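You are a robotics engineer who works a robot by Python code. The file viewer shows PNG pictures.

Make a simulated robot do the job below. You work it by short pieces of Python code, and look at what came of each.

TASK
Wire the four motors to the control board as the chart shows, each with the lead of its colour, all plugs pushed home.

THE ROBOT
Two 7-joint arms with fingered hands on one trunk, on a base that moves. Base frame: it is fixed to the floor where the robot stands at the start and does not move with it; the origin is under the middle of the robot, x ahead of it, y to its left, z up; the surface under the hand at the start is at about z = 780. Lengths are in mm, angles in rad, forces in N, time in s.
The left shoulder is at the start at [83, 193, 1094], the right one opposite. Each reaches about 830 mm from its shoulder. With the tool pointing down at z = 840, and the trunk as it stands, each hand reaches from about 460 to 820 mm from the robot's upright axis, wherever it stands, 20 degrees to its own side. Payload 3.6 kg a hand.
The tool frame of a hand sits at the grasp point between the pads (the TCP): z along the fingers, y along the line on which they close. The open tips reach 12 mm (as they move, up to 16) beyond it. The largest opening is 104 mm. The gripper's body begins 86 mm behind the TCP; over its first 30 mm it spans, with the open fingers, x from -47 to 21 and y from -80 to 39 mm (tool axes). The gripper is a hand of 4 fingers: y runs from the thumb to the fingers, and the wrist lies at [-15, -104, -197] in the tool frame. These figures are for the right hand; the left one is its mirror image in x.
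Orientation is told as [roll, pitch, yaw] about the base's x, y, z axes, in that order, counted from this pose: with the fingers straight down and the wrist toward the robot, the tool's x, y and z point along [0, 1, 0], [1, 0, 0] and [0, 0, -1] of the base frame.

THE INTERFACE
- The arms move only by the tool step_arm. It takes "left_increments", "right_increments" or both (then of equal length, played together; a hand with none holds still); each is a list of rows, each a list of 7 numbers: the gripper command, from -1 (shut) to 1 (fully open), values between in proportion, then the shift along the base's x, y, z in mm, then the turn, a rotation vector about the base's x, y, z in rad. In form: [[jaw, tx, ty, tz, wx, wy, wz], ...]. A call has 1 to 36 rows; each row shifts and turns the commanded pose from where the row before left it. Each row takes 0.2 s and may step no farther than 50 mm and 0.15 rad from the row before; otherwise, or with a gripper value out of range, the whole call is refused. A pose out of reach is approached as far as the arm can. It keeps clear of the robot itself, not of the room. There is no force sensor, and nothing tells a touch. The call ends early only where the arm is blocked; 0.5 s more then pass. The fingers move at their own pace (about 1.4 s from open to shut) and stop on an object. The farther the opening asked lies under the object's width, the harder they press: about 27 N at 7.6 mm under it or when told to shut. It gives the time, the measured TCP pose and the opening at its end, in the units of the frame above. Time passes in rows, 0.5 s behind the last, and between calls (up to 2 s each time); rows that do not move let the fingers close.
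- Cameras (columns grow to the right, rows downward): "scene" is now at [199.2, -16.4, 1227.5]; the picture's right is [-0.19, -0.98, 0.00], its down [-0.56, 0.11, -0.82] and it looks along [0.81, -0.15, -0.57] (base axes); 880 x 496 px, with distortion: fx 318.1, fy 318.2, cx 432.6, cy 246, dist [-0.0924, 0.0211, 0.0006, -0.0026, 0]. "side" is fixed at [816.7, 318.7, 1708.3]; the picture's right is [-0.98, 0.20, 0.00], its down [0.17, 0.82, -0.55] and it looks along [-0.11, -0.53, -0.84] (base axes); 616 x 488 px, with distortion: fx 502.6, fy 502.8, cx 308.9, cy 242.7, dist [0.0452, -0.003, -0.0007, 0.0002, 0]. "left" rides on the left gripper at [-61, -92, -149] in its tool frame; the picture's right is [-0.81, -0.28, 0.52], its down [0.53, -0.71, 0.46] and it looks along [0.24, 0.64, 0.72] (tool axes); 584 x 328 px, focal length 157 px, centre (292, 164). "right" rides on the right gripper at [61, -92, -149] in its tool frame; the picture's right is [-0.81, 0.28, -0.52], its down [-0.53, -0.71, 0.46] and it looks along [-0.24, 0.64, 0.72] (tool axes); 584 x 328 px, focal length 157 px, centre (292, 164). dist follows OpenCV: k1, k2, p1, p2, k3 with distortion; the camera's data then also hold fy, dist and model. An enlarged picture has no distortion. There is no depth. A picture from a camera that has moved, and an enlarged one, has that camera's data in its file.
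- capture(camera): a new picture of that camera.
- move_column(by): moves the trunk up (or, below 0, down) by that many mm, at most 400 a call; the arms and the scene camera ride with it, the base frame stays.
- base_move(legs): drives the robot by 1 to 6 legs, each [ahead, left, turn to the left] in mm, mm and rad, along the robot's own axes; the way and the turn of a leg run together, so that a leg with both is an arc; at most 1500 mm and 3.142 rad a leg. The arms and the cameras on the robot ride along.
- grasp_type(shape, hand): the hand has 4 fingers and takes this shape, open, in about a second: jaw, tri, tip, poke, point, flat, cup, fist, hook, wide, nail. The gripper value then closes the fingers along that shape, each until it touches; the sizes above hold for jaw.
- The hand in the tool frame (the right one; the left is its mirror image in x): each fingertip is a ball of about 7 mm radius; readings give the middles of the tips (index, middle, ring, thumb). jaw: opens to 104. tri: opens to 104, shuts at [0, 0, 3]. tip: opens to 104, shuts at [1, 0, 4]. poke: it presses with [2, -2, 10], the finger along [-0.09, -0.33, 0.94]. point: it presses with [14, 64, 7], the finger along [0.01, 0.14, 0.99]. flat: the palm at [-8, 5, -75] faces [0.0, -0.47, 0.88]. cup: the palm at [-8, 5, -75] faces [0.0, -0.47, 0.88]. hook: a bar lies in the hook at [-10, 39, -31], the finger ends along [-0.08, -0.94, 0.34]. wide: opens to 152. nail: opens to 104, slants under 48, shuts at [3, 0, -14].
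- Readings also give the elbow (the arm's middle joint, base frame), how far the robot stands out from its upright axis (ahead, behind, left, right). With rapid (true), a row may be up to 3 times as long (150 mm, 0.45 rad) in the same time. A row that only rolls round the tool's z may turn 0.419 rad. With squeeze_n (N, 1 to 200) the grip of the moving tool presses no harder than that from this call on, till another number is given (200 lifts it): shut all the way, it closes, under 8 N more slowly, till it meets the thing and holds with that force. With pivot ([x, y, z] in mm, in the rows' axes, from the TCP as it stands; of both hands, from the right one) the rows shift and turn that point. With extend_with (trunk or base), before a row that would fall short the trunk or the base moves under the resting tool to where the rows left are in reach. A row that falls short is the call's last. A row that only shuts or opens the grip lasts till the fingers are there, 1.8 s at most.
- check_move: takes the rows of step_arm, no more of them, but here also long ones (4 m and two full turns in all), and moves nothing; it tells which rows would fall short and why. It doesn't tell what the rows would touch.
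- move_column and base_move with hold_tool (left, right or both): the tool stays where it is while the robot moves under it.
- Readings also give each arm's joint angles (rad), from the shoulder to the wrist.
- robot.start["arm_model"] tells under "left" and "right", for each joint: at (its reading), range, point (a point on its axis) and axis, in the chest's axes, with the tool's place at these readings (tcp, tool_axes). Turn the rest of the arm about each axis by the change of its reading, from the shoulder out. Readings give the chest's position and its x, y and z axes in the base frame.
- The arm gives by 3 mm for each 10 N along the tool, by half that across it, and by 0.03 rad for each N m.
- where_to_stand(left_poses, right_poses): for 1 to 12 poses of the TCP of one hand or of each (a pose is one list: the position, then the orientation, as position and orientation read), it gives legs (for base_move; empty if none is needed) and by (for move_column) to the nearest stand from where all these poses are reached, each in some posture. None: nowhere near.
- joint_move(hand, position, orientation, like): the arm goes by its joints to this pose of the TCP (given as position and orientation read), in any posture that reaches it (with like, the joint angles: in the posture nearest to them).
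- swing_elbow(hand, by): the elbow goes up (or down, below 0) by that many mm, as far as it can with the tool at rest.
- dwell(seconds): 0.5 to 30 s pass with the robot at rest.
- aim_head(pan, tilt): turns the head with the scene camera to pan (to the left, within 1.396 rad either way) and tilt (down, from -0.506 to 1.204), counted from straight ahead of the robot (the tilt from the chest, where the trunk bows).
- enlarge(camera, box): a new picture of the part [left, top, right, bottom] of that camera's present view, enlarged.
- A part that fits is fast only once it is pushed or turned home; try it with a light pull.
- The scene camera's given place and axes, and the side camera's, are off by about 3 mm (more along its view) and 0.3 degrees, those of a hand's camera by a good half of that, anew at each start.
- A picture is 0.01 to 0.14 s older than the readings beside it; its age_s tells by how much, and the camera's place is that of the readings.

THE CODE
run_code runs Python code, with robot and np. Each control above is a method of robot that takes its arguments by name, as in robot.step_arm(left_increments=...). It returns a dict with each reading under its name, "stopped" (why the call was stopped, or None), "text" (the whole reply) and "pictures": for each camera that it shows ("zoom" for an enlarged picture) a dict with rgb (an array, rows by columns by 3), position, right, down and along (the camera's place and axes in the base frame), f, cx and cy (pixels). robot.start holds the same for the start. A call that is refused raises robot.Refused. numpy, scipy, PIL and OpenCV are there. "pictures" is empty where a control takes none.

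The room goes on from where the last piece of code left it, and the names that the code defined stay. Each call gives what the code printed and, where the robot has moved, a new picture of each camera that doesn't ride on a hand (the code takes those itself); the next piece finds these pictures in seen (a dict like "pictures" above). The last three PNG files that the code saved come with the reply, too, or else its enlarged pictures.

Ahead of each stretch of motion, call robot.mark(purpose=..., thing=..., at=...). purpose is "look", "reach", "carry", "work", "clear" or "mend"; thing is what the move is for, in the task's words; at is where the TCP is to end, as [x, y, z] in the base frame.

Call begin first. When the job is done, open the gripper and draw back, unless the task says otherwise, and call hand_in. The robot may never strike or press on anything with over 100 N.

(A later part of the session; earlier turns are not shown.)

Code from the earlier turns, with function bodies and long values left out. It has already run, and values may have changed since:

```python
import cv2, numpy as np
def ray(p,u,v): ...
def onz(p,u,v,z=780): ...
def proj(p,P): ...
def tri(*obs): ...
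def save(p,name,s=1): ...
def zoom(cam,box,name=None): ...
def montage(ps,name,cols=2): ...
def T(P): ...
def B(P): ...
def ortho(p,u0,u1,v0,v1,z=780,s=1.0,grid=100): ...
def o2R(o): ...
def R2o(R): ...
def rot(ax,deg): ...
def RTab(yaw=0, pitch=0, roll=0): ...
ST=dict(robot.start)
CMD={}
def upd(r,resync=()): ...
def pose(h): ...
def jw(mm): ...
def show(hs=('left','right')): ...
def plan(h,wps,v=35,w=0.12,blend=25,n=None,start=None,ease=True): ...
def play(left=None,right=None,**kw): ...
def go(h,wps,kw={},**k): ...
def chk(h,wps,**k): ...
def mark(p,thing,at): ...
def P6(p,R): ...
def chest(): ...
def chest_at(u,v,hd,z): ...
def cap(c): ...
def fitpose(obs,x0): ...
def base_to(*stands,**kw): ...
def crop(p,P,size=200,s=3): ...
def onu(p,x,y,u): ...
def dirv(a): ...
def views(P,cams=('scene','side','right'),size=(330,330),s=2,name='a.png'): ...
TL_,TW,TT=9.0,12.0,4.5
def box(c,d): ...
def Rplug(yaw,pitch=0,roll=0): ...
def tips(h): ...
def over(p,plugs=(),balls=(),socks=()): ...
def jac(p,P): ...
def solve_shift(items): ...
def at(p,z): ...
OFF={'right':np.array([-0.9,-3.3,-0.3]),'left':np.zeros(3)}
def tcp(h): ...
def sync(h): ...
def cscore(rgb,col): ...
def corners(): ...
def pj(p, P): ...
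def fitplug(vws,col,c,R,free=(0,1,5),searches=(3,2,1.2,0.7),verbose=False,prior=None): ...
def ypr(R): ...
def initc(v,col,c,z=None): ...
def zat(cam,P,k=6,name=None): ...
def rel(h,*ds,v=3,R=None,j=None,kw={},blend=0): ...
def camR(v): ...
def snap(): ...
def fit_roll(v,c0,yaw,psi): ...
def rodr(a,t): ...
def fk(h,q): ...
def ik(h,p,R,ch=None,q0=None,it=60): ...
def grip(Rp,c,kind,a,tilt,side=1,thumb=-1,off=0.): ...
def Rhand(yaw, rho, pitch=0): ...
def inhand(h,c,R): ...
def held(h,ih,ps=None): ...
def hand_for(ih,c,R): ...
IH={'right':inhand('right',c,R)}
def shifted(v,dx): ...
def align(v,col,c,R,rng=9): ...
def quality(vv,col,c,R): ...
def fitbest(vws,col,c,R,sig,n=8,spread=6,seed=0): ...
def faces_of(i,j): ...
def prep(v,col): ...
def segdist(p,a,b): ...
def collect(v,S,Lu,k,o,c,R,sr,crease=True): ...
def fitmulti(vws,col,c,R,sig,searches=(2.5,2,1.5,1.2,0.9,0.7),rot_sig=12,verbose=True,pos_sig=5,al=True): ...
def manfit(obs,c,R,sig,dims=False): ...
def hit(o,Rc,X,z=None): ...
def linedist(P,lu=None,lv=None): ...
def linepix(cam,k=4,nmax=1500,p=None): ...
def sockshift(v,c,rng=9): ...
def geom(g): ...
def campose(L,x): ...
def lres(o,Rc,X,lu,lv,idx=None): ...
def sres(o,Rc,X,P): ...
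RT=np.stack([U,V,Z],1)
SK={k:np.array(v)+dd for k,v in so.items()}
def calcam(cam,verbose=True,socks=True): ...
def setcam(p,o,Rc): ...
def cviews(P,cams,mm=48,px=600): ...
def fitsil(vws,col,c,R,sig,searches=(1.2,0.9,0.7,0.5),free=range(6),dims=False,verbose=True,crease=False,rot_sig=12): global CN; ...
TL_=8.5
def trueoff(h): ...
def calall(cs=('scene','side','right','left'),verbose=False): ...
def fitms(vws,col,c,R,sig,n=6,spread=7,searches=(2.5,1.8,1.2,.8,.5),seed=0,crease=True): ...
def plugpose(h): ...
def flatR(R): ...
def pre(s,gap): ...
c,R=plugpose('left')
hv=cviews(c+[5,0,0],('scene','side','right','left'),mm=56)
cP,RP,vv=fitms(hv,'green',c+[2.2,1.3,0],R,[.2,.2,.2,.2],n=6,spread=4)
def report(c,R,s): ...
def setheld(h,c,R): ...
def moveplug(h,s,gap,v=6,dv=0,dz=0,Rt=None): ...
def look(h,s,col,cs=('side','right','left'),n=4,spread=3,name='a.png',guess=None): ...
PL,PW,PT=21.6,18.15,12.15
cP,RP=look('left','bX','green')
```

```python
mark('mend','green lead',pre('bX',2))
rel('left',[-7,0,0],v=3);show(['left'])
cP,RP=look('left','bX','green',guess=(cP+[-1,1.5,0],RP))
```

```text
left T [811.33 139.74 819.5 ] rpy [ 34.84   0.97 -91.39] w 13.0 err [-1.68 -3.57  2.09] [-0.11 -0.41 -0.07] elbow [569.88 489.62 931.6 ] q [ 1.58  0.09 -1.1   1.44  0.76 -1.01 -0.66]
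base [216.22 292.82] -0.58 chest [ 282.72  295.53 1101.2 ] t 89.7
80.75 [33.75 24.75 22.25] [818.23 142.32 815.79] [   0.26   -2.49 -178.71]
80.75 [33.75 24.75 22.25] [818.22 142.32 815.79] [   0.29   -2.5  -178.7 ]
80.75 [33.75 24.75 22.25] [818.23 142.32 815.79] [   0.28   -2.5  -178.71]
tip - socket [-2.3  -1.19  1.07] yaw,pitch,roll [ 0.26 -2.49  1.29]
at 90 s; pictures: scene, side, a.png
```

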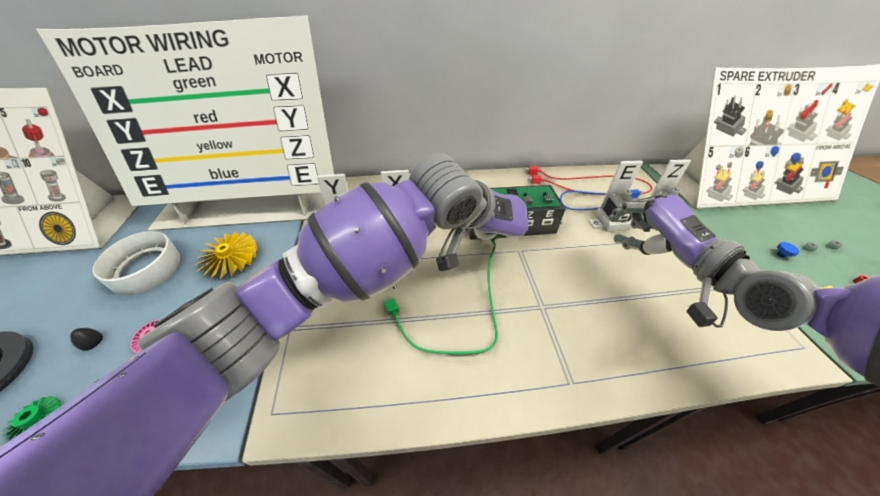

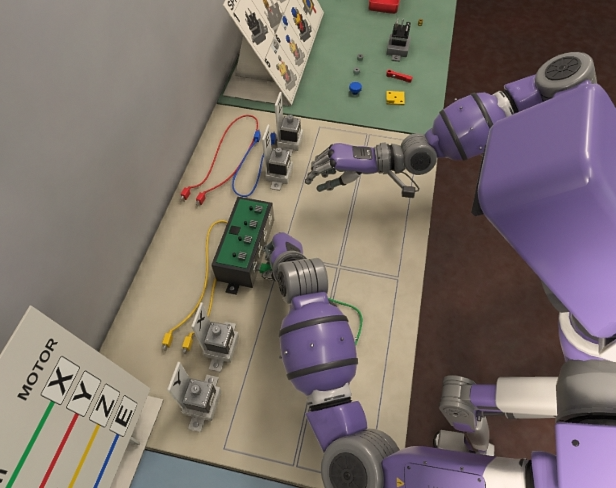

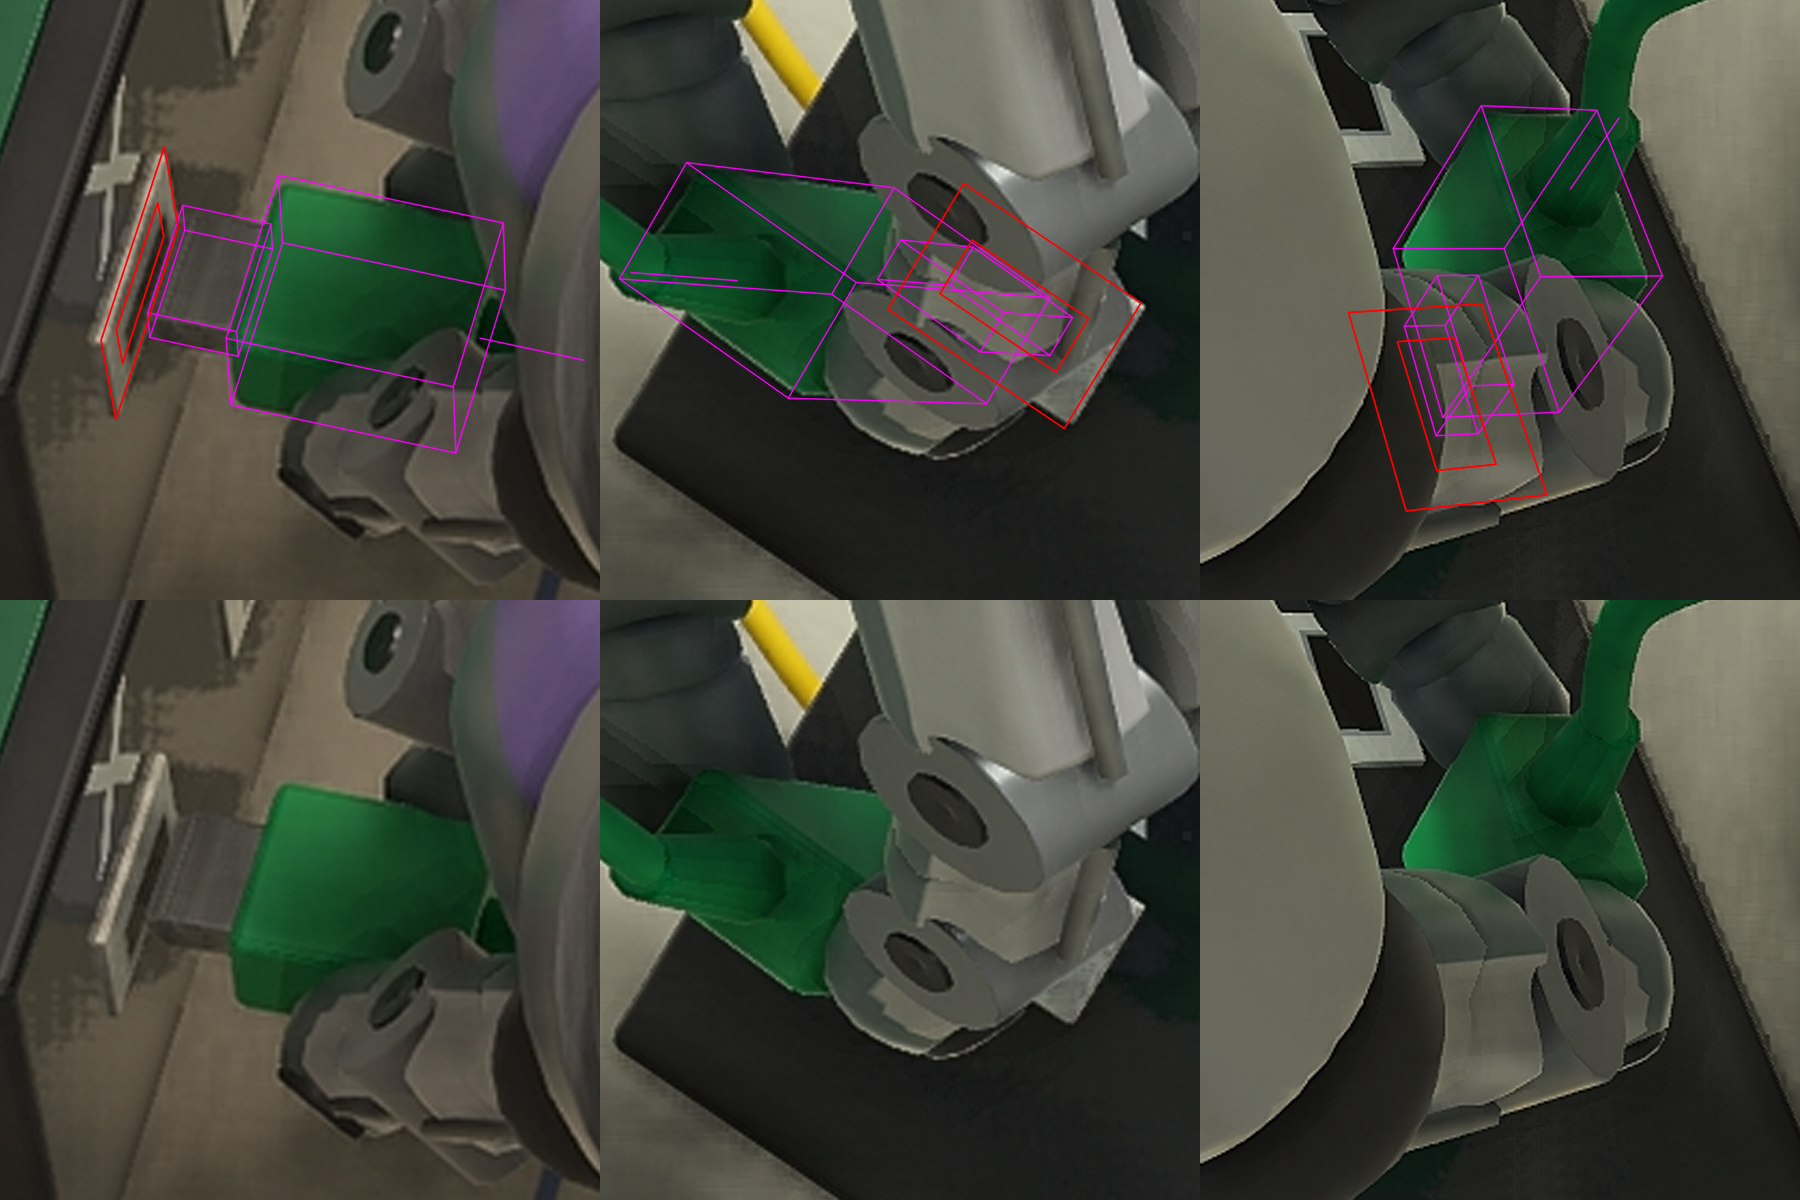

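```python
def obs_pose(h,camP,yaw=30,dip=0):
    s=1 if h=='right' else -1
    z=rot([0,0,1],s*yaw)@rot([0,1,0],dip)@np.array([1.,0,0]);y_=rot([0,0,1],s*yaw)@np.array([0,s,0.]);Rt=np.stack([np.cross(y_,z),y_,z],1)
    return np.array(camP,float)-Rt@np.array([61*s,-92,-149]),RT@Rt
for yaw,dip in((30,0),(30,10),(45,10),(20,0)):
    p,R=obs_pose('right',[795,-75,868],yaw,dip);print(yaw,dip,p,ik('right',p,R))
    d=R.T@B(SK['bX']-[795,-75,868]);print('   px',292+157*(d@[-.81,.28,-.52])/(d@[-.24,.64,.72]),164+157*(d@[-.53,-.71,.46])/(d@[-.24,.64,.72]))
p,R=obs_pose('right',[795,-75,868],30,0)
sync('right');chk('right',[(p+[-70,-40,15],R,None),(p,R,None)]);
```

```text
30 0 [878.04  79.17 929.  ] {'q': array([ 1.67,  0.97, -1.29,  1.2 , -0.07,  0.98, -0.24]), 'err': 0.0, 'marg': 1.03, 'elbow': array([ 478.29, -139.73, 1006.6 ]), 'wrist': array([ 759.36, -109.9 ,  944.06])}
   px 235.12644994948653 102.89816503317371
30 10 [885.25  83.34 902.2 ] {'q': array([ 1.72,  0.93, -1.32,  1.16, -0.23,  0.96, -0.03]), 'err': 0.0, 'marg': 1.05, 'elbow': array([ 489.59, -132.29, 1010.53]), 'wrist': array([ 771.42, -102.93,  951.27])}
   px 251.40954843615006 118.8858825281861
45 10 [841.19 101.3  902.2 ] {'q': array([ 1.72,  0.9 , -1.3 ,  1.09, -0.29,  1.26, -0.04]), 'err': 0.0, 'marg': 0.75, 'elbow': array([ 496.22, -125.98, 1008.37]), 'wrist': array([ 779.45, -108.06,  951.27])}
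   px 231.93547565329732 157.41511738390975
20 0 [903.55  62.41 929.  ] {'q': array([ 1.69,  0.99, -1.32,  1.25,  0.03,  0.77, -0.3 ]), 'err': 0.0, 'marg': 1.22, 'elbow': array([ 474.81, -143.36, 1009.85]), 'wrist': array([ 753.84, -103.2 ,  944.06])}
   px 251.34567373645535 75.4300464276068
every row is in reach
right fingertips at the last pose, as now bent (base frame): [[837.0, -272.0, 928.0], [788.0, -299.0, 936.0], [780.0, -303.0, 953.0], [840.0, -307.0, 928.0]]
at 90 s; pictures: scene, side
```

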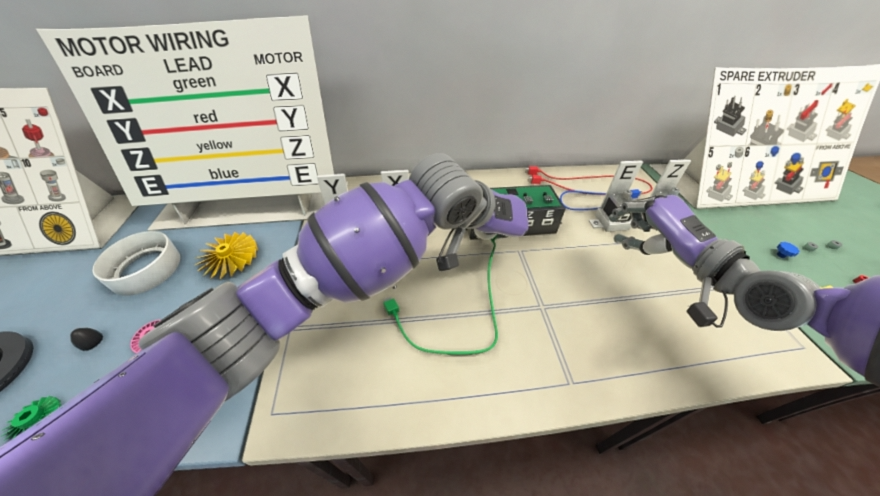

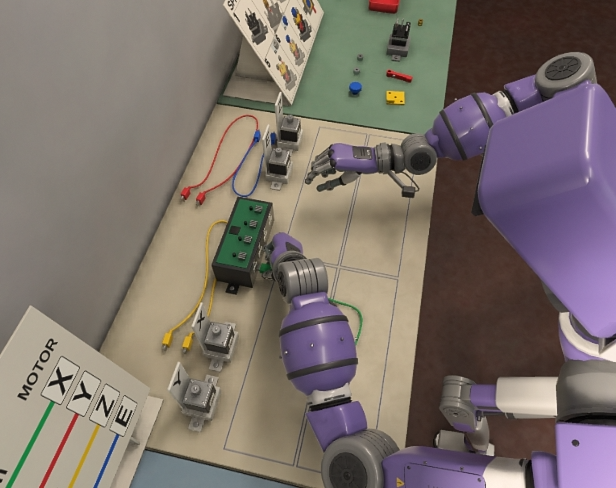

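```python
p,R=obs_pose('right',[792,-75,864],25,3)
mark('look','board socket X',p)
go('right',[(p+[-70,-35,15],R,None),(p,R,None)],v=28,w=0.13);show()
save(cap('right'),'b.png',2)
cP,RP=look('left','bX','green',guess=(cP,RP))
```

```text
left T [811.01 139.48 819.4 ] rpy [ 34.84   0.97 -91.39] w 13.0 err [-2.01 -3.82  1.99] [-0.11 -0.41 -0.07] elbow [572.61 489.63 930.6 ] q [ 1.58  0.09 -1.1   1.44  0.76 -1.02 -0.65]
right T [892.92  69.33 917.1 ] rpy [-87.38  -0.23 115.16] w 17.9 err [ 2.06 -3.28 -0.02] [ 0.37 -0.24  0.16] elbow [ 486.5  -142.98 1025.5 ] q [ 1.83  0.98 -1.55  1.2   0.12  0.89 -0.33]
base [216.13 292.78] -0.58 chest [ 283.54  295.9  1098.9 ] t 94.0
94.75 [34.75 33.   27.  ] [818.26 142.   815.84] [   0.22   -1.54 -178.1 ]
94.25 [34.75 33.   26.5 ] [818.26 142.   815.84] [   0.22   -1.54 -178.1 ]
94.25 [34.75 33.   26.5 ] [818.26 142.   815.84] [   0.22   -1.54 -178.1 ]
tip - socket [-2.25 -1.52  0.81] yaw,pitch,roll [ 0.22 -1.54  1.9 ]
at 94 s; pictures: scene, side, b.png, a.png
```

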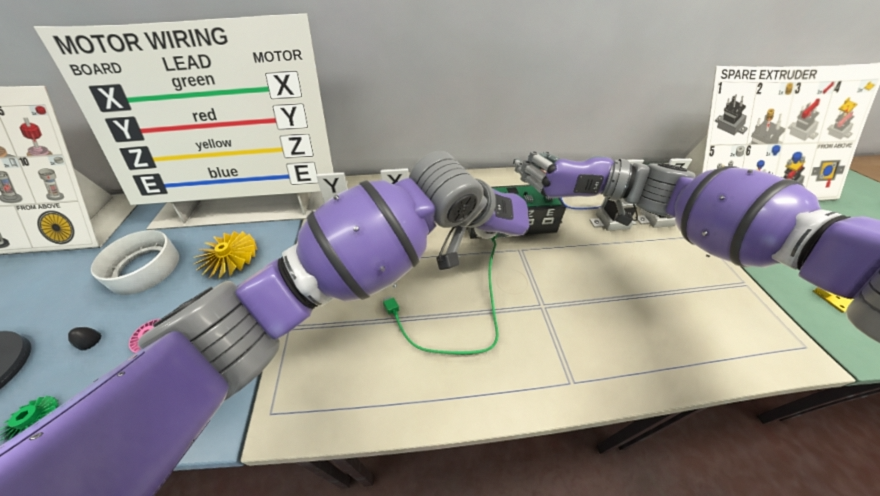

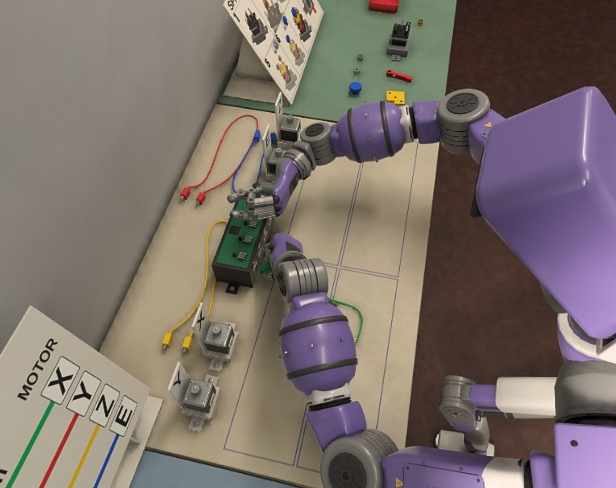

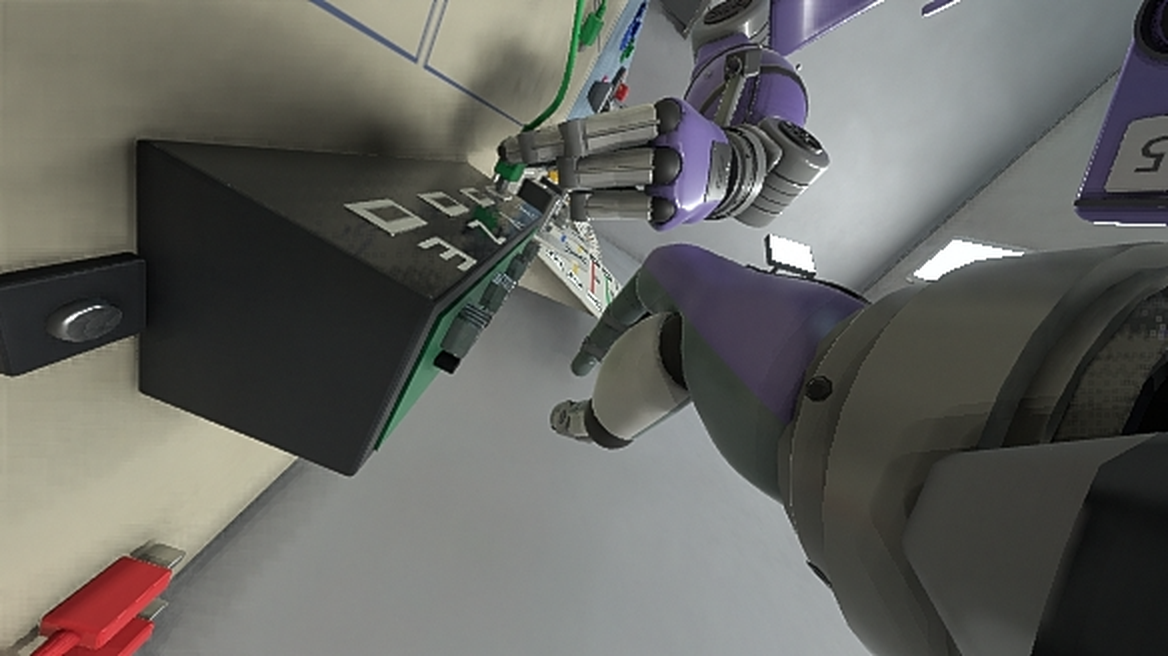

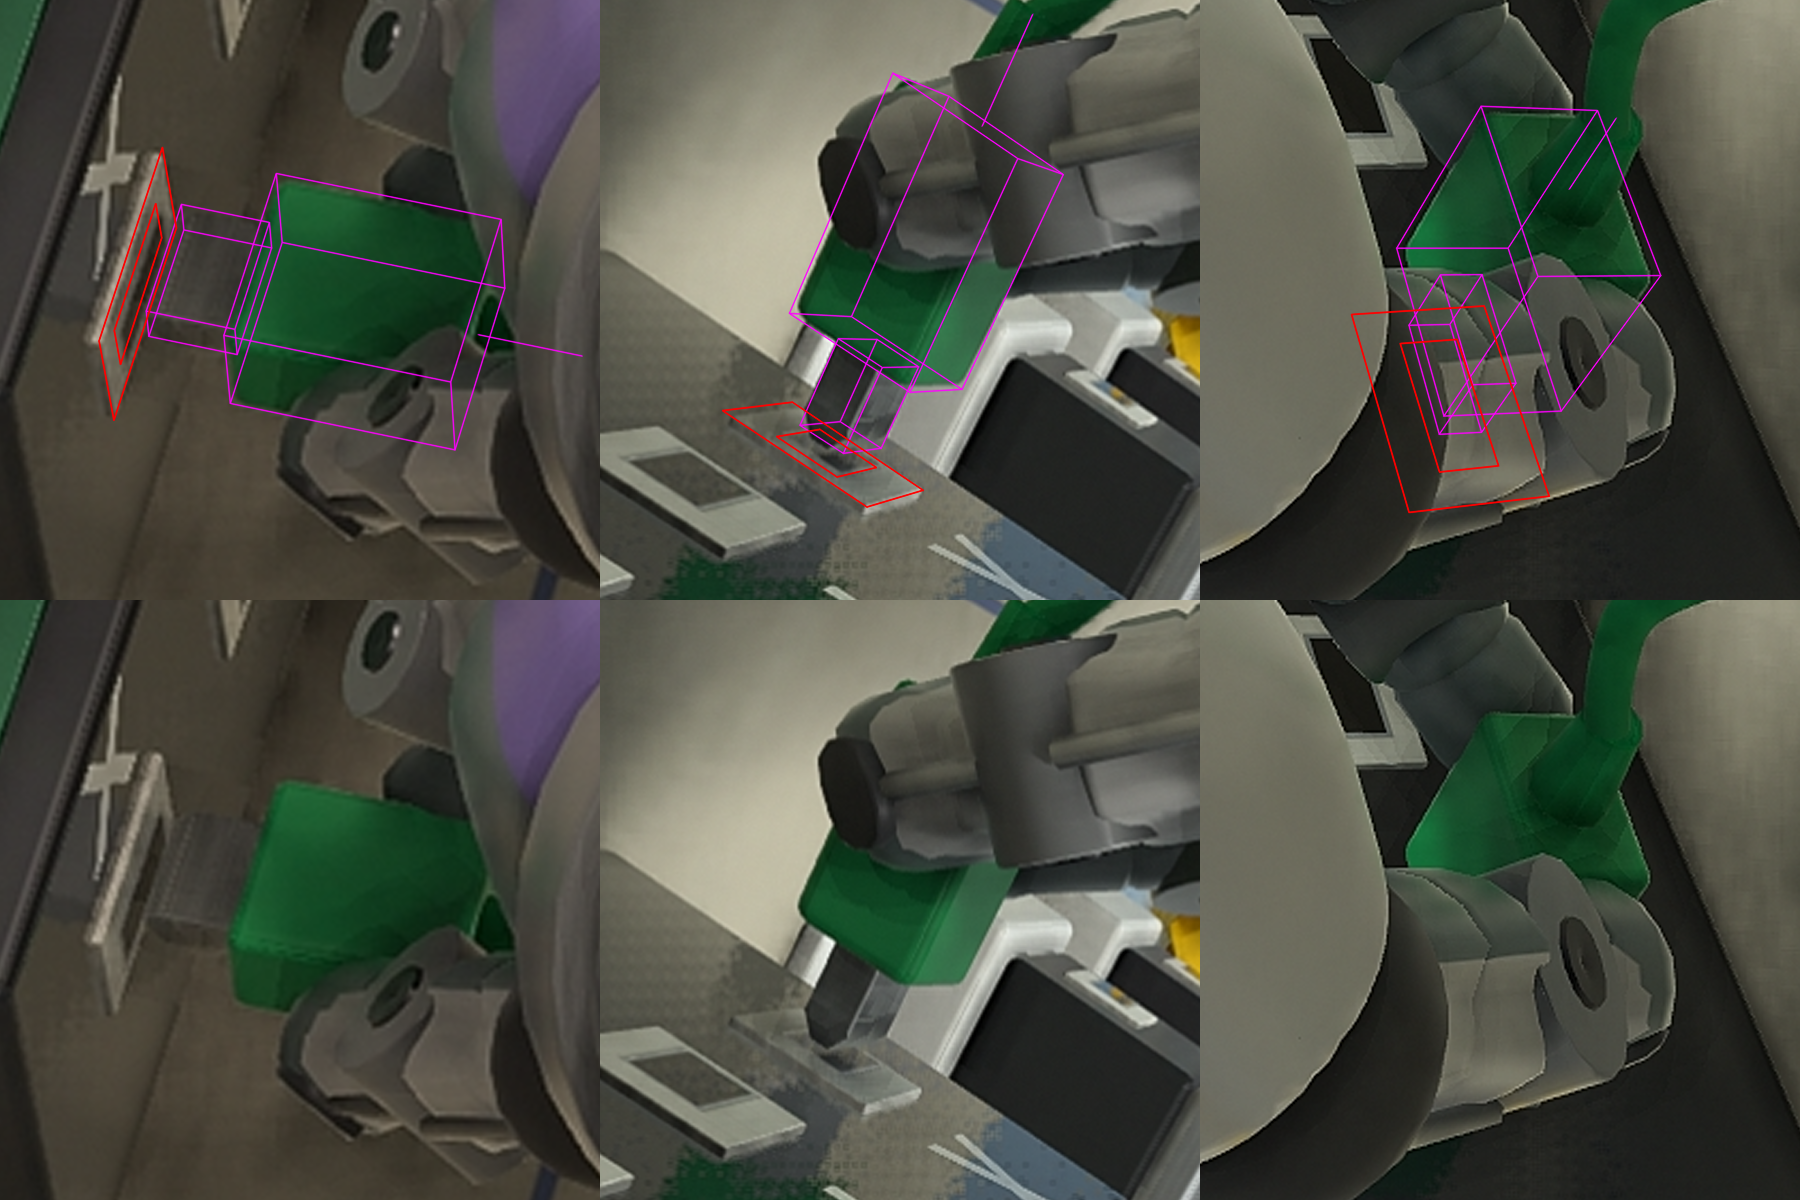

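```python
mark('work','green lead',pre('bX',-8.5))
setheld('left',cP,Rplug(0.2,-1.5,181.5))
moveplug('left','bX',1.8,v=2);show(['left'])
cP,RP=look('left','bX','green',n=2)
```

```text
left T [812.28 141.04 819.6 ] rpy [ 33.12  -0.92 -91.33] w 13.0 err [ 0.95 -3.1   2.  ] [-0.34  0.27  0.28] elbow [569.42 489.41 930.3 ] q [ 1.58  0.1  -1.08  1.44  0.81 -1.   -0.67]
base [216.13 292.78] -0.58 chest [ 283.58  295.8  1098.9 ] t 94.8
88.5 [32.  33.  23.5] [818.64 143.62 815.21] [   0.39    0.15 -179.83]
88.5 [32.  33.  23.5] [818.64 143.62 815.21] [   0.4     0.15 -179.84]
tip - socket [-1.87  0.16 -0.39] yaw,pitch,roll [0.39 0.15 0.17]
at 95 s; pictures: scene, side, a.png
```

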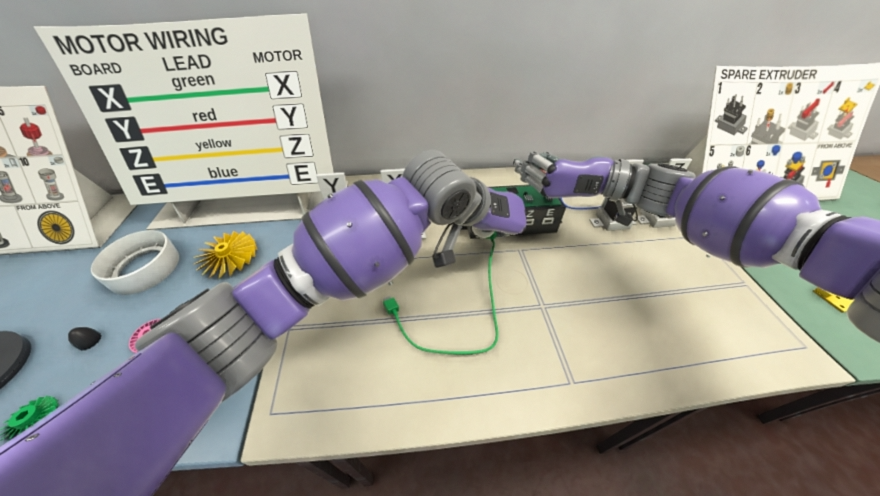

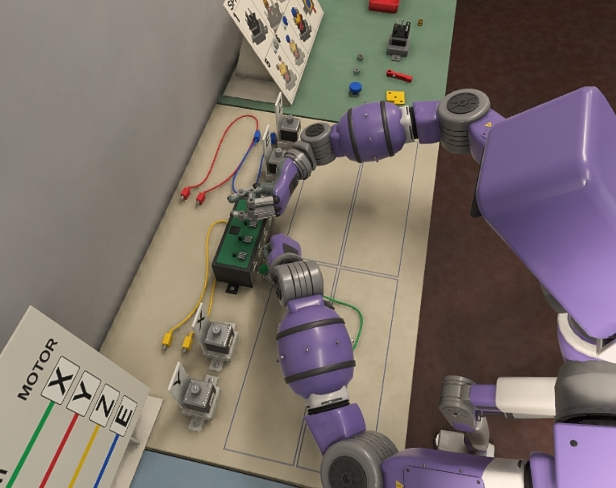

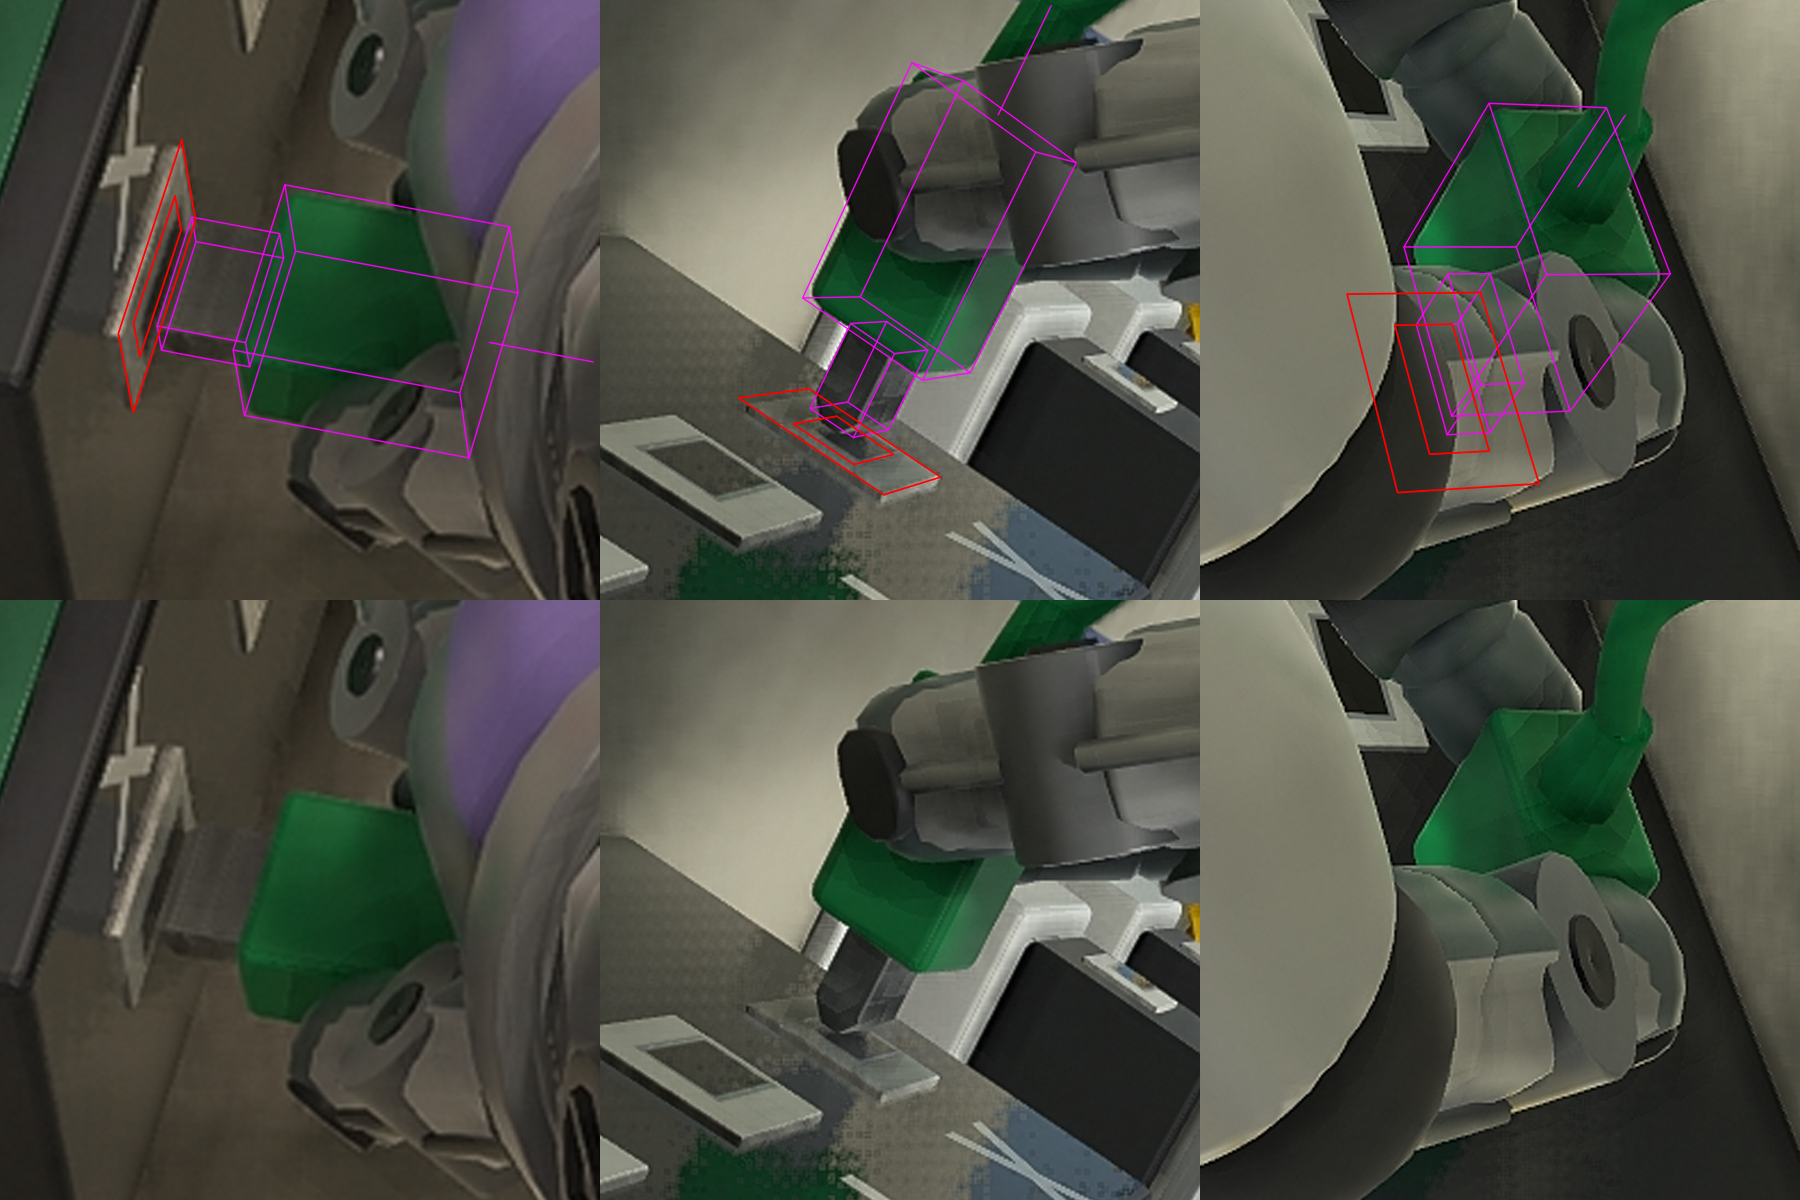

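```python
setheld('left',cP,RP)
rel('left',[5,0.1,0.3],v=1.5);show(['left'])
cP,RP=look('left','bX','green',n=2)
```

```text
left T [815.97 141.37 819.7 ] rpy [ 33.06  -0.8  -91.27] w 13.1 err [-1.83 -2.24  2.55] [0.12 0.05 0.06] elbow [575.04 491.05 932.8 ] q [ 1.58  0.09 -1.07  1.41  0.82 -1.   -0.68]
base [216.09 292.87] -0.58 chest [ 283.18  295.96 1098.9 ] t 96.0
82.75 [30.75 28.5  23.5 ] [821.65 143.19 815.73] [  0.94  -0.93 178.71]
82.75 [31.25 28.5  23.  ] [821.65 143.19 815.72] [  0.91  -0.93 178.65]
tip - socket [ 1.14 -0.09  0.49] yaw,pitch,roll [ 0.94 -0.93 -1.29]
at 96 s; pictures: scene, side, a.png
```

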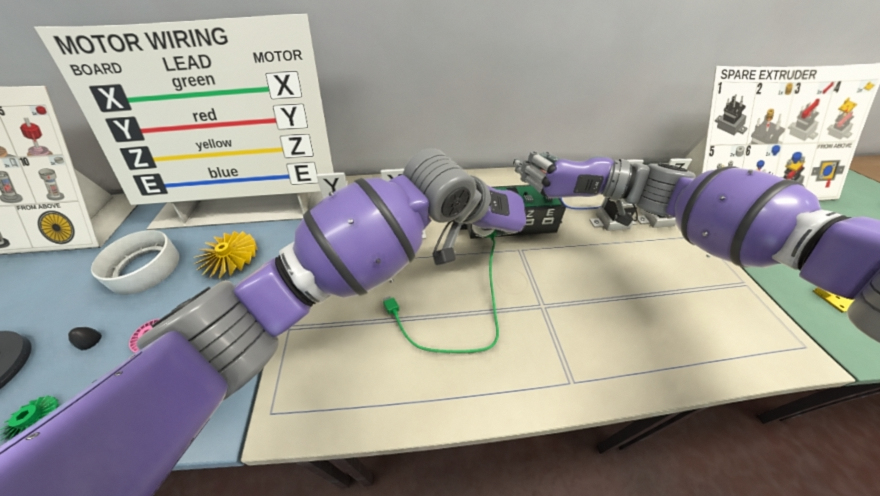

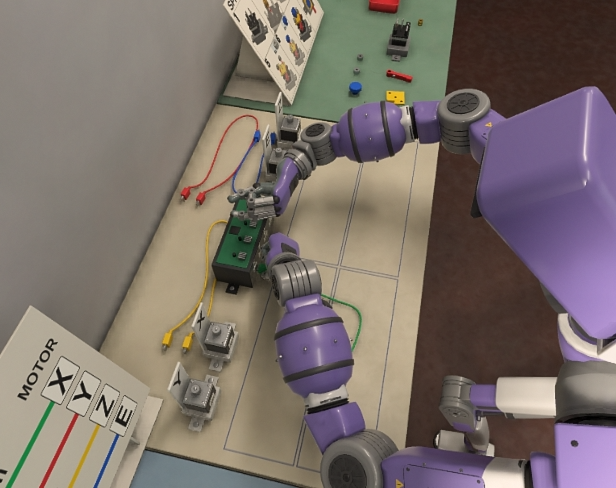

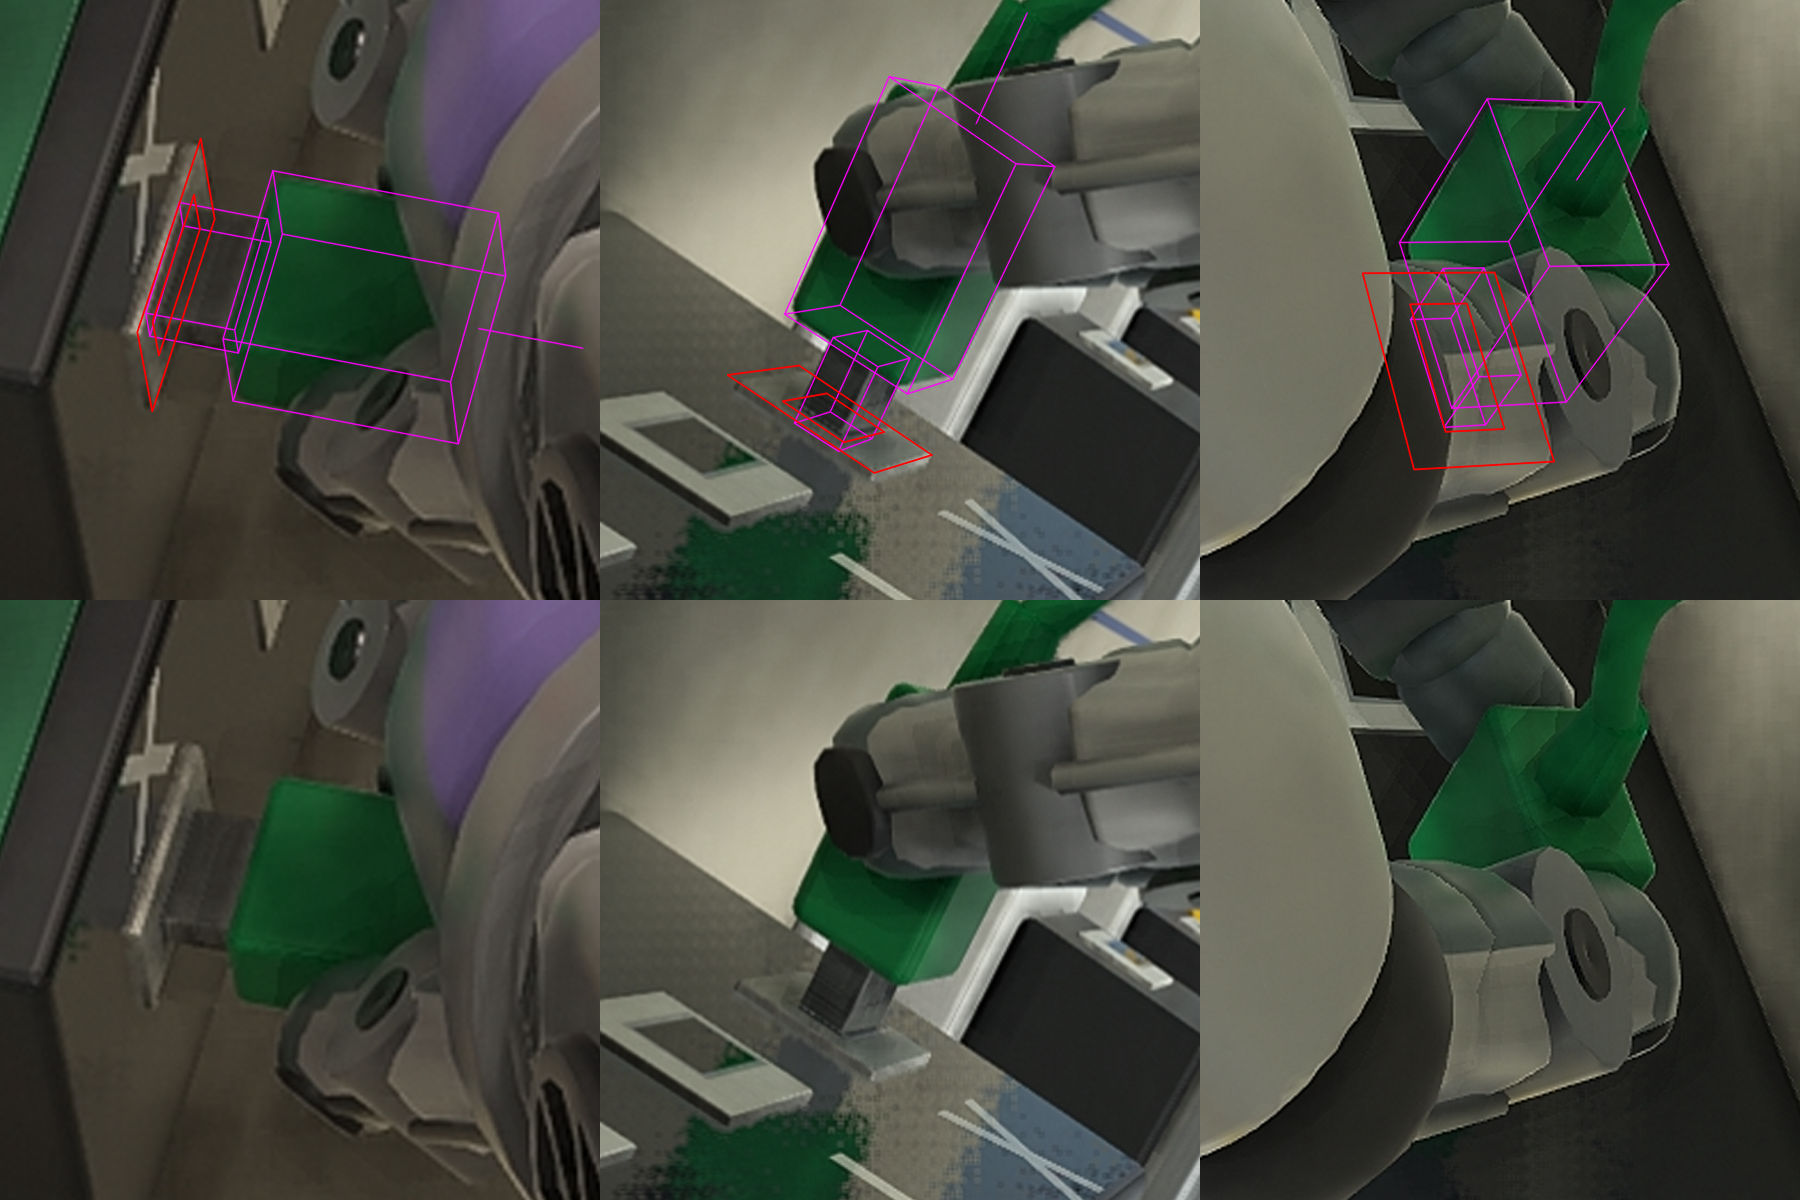

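```python
rel('left',[9,1.0,0],v=2);show(['left']);print(ST['left_fingertips'])
cP,RP=look('left','bX','green',n=2,guess=(cP+[5,0,0],RP))
```

```text
left T [822.52 141.9  820.6 ] rpy [ 32.77  -0.86 -91.5 ] w 13.2 err [-4.28 -2.72  3.45] [ 0.07  0.34 -0.18] elbow [572.85 482.73 932.4 ] q [ 1.59  0.08 -1.07  1.38  0.84 -0.99 -0.71]
base [216.22 292.82] -0.58 chest [ 283.08  295.69 1100.3 ] t 97.8
[[-1.0, 13.1, 2.9], [8.2, -1.9, -59.3], [24.3, -3.7, -65.5], [-1.9, -13.8, 3.1]]
76.5 [30.   19.75 26.75] [827.11 142.77 815.18] [   2.34   -1.61 -179.11]
76.25 [30.   19.5  26.75] [827.1  142.77 815.19] [   2.4    -1.67 -178.89]
tip - socket [ 6.58 -0.03  0.17] yaw,pitch,roll [ 2.34 -1.61  0.89]
at 98 s; pictures: scene, side, a.png
```

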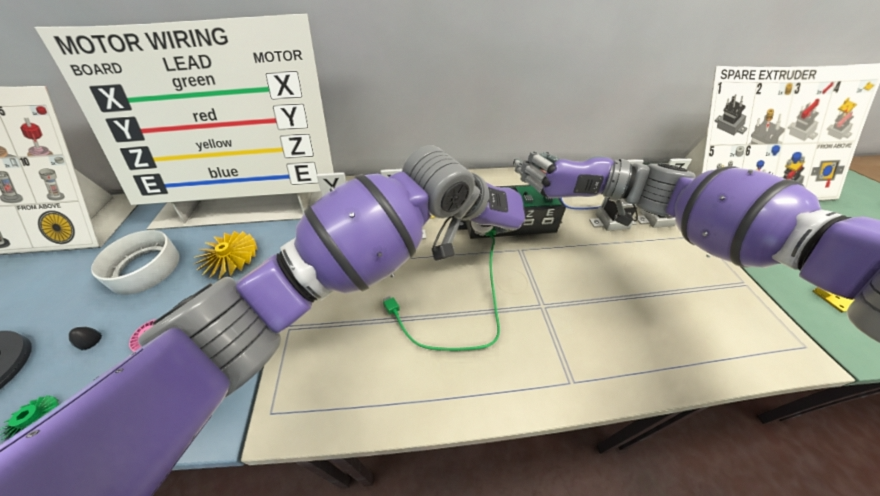

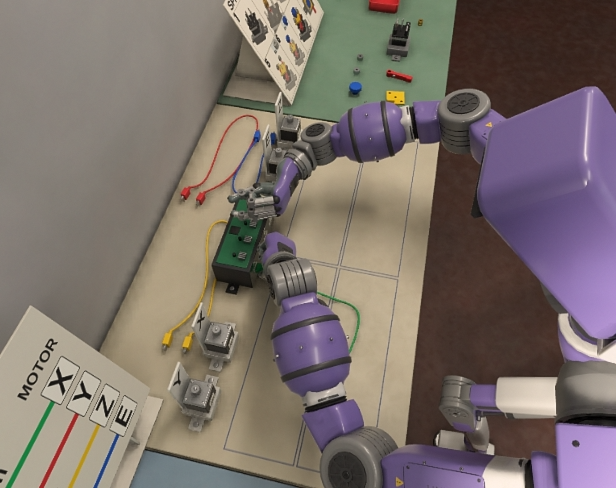

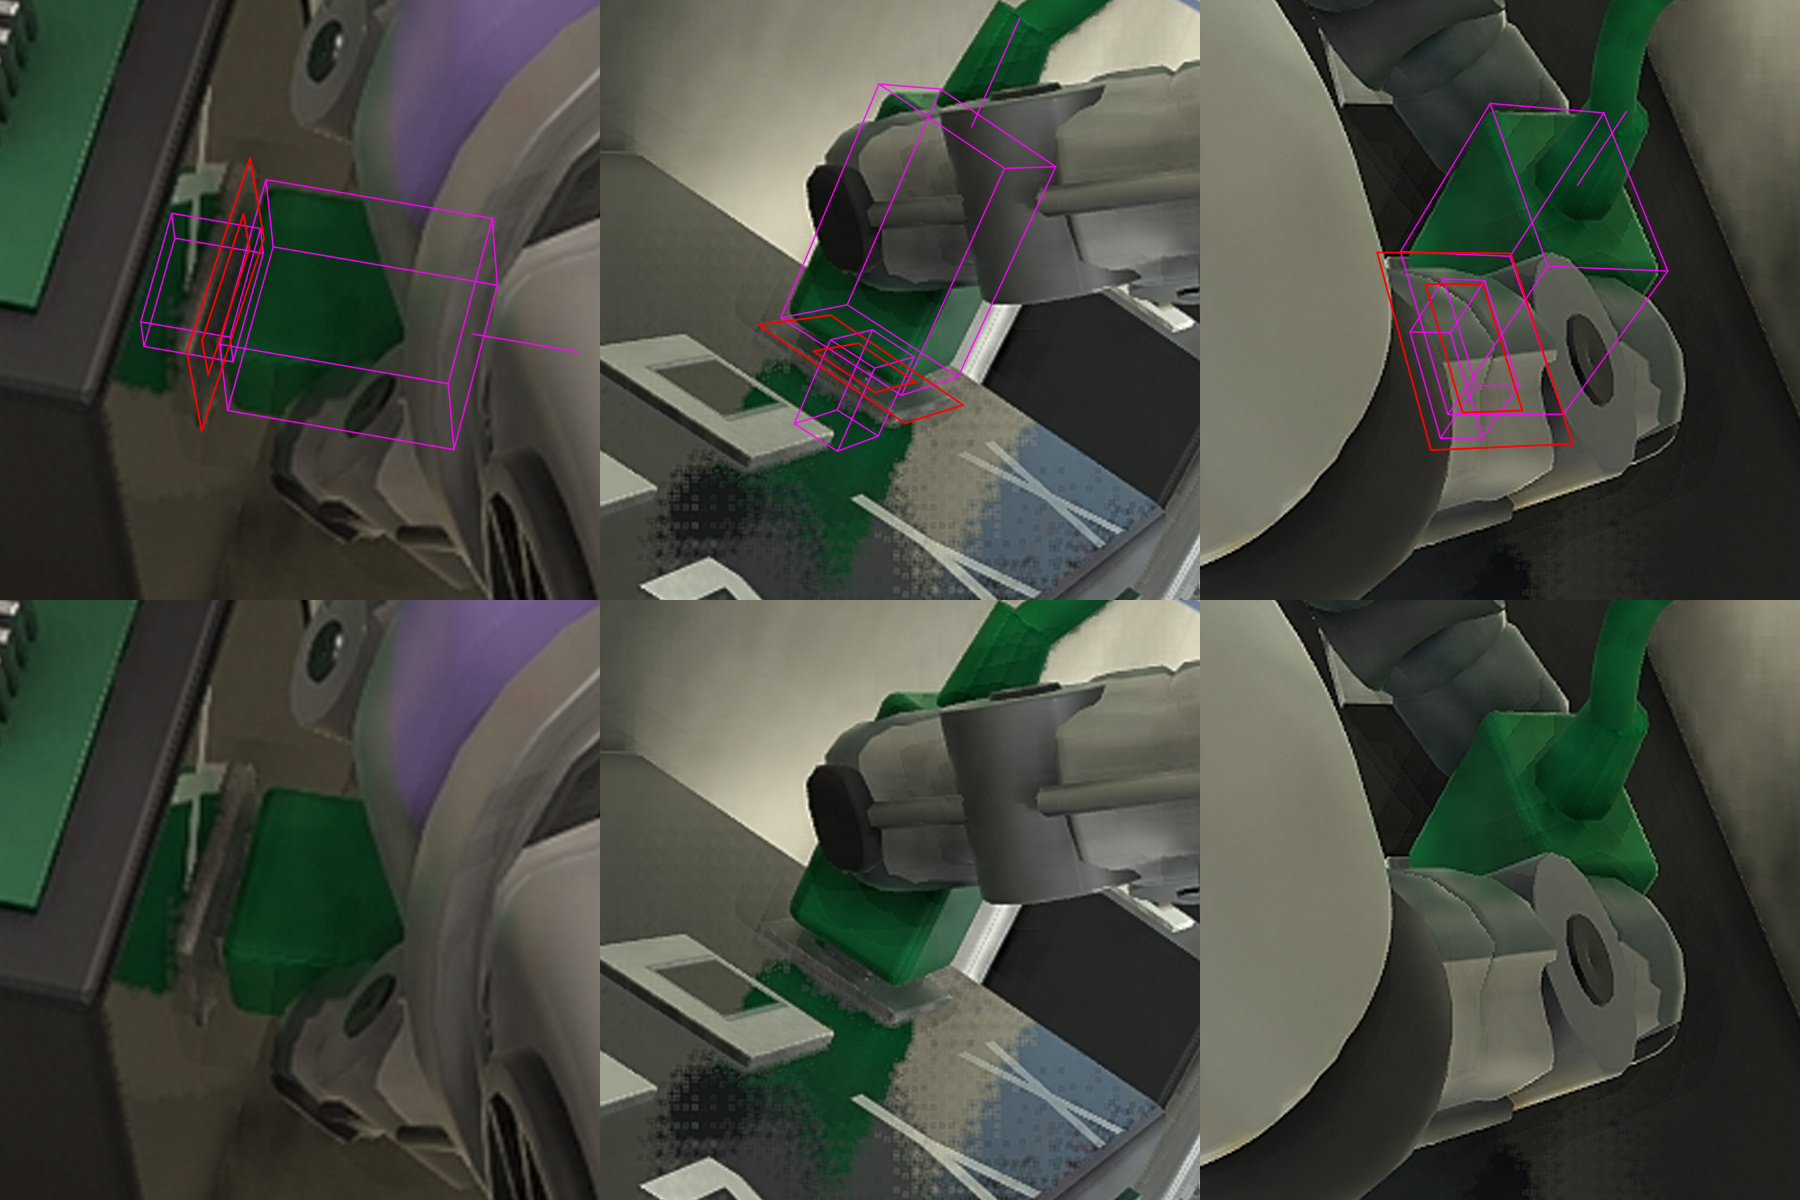

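```python
rel('left',[5,2.2,0.3],v=1.5);show(['left']);print(ST['left_fingertips'])
cP,RP=look('left','bX','green',n=2,guess=(cP+[1.5,0.5,0],RP))
```

```text
left T [824.25 141.47 820.5 ] rpy [ 32.72  -0.86 -91.62] w 13.2 err [-7.55 -5.35  3.05] [ 0.07  0.4  -0.29] elbow [574.33 485.8  935.9 ] q [ 1.6   0.08 -1.07  1.36  0.85 -0.98 -0.73]
base [216.   292.83] -0.58 chest [ 281.02  294.44 1099.3 ] t 99.1
[[-1.0, 13.1, 2.9], [8.2, -1.9, -59.3], [24.3, -3.7, -65.5], [-1.5, -14.2, 3.6]]
63.25 [27.75 20.75 14.75] [829.02 143.54 815.52] [  0.52   0.14 176.5 ]
63.0 [27.   21.25 14.75] [829.02 143.54 815.53] [  0.51   0.1  176.59]
tip - socket [ 8.52  0.12 -0.07] yaw,pitch,roll [ 0.52  0.14 -3.5 ]
at 99 s; pictures: scene, side, a.png
```

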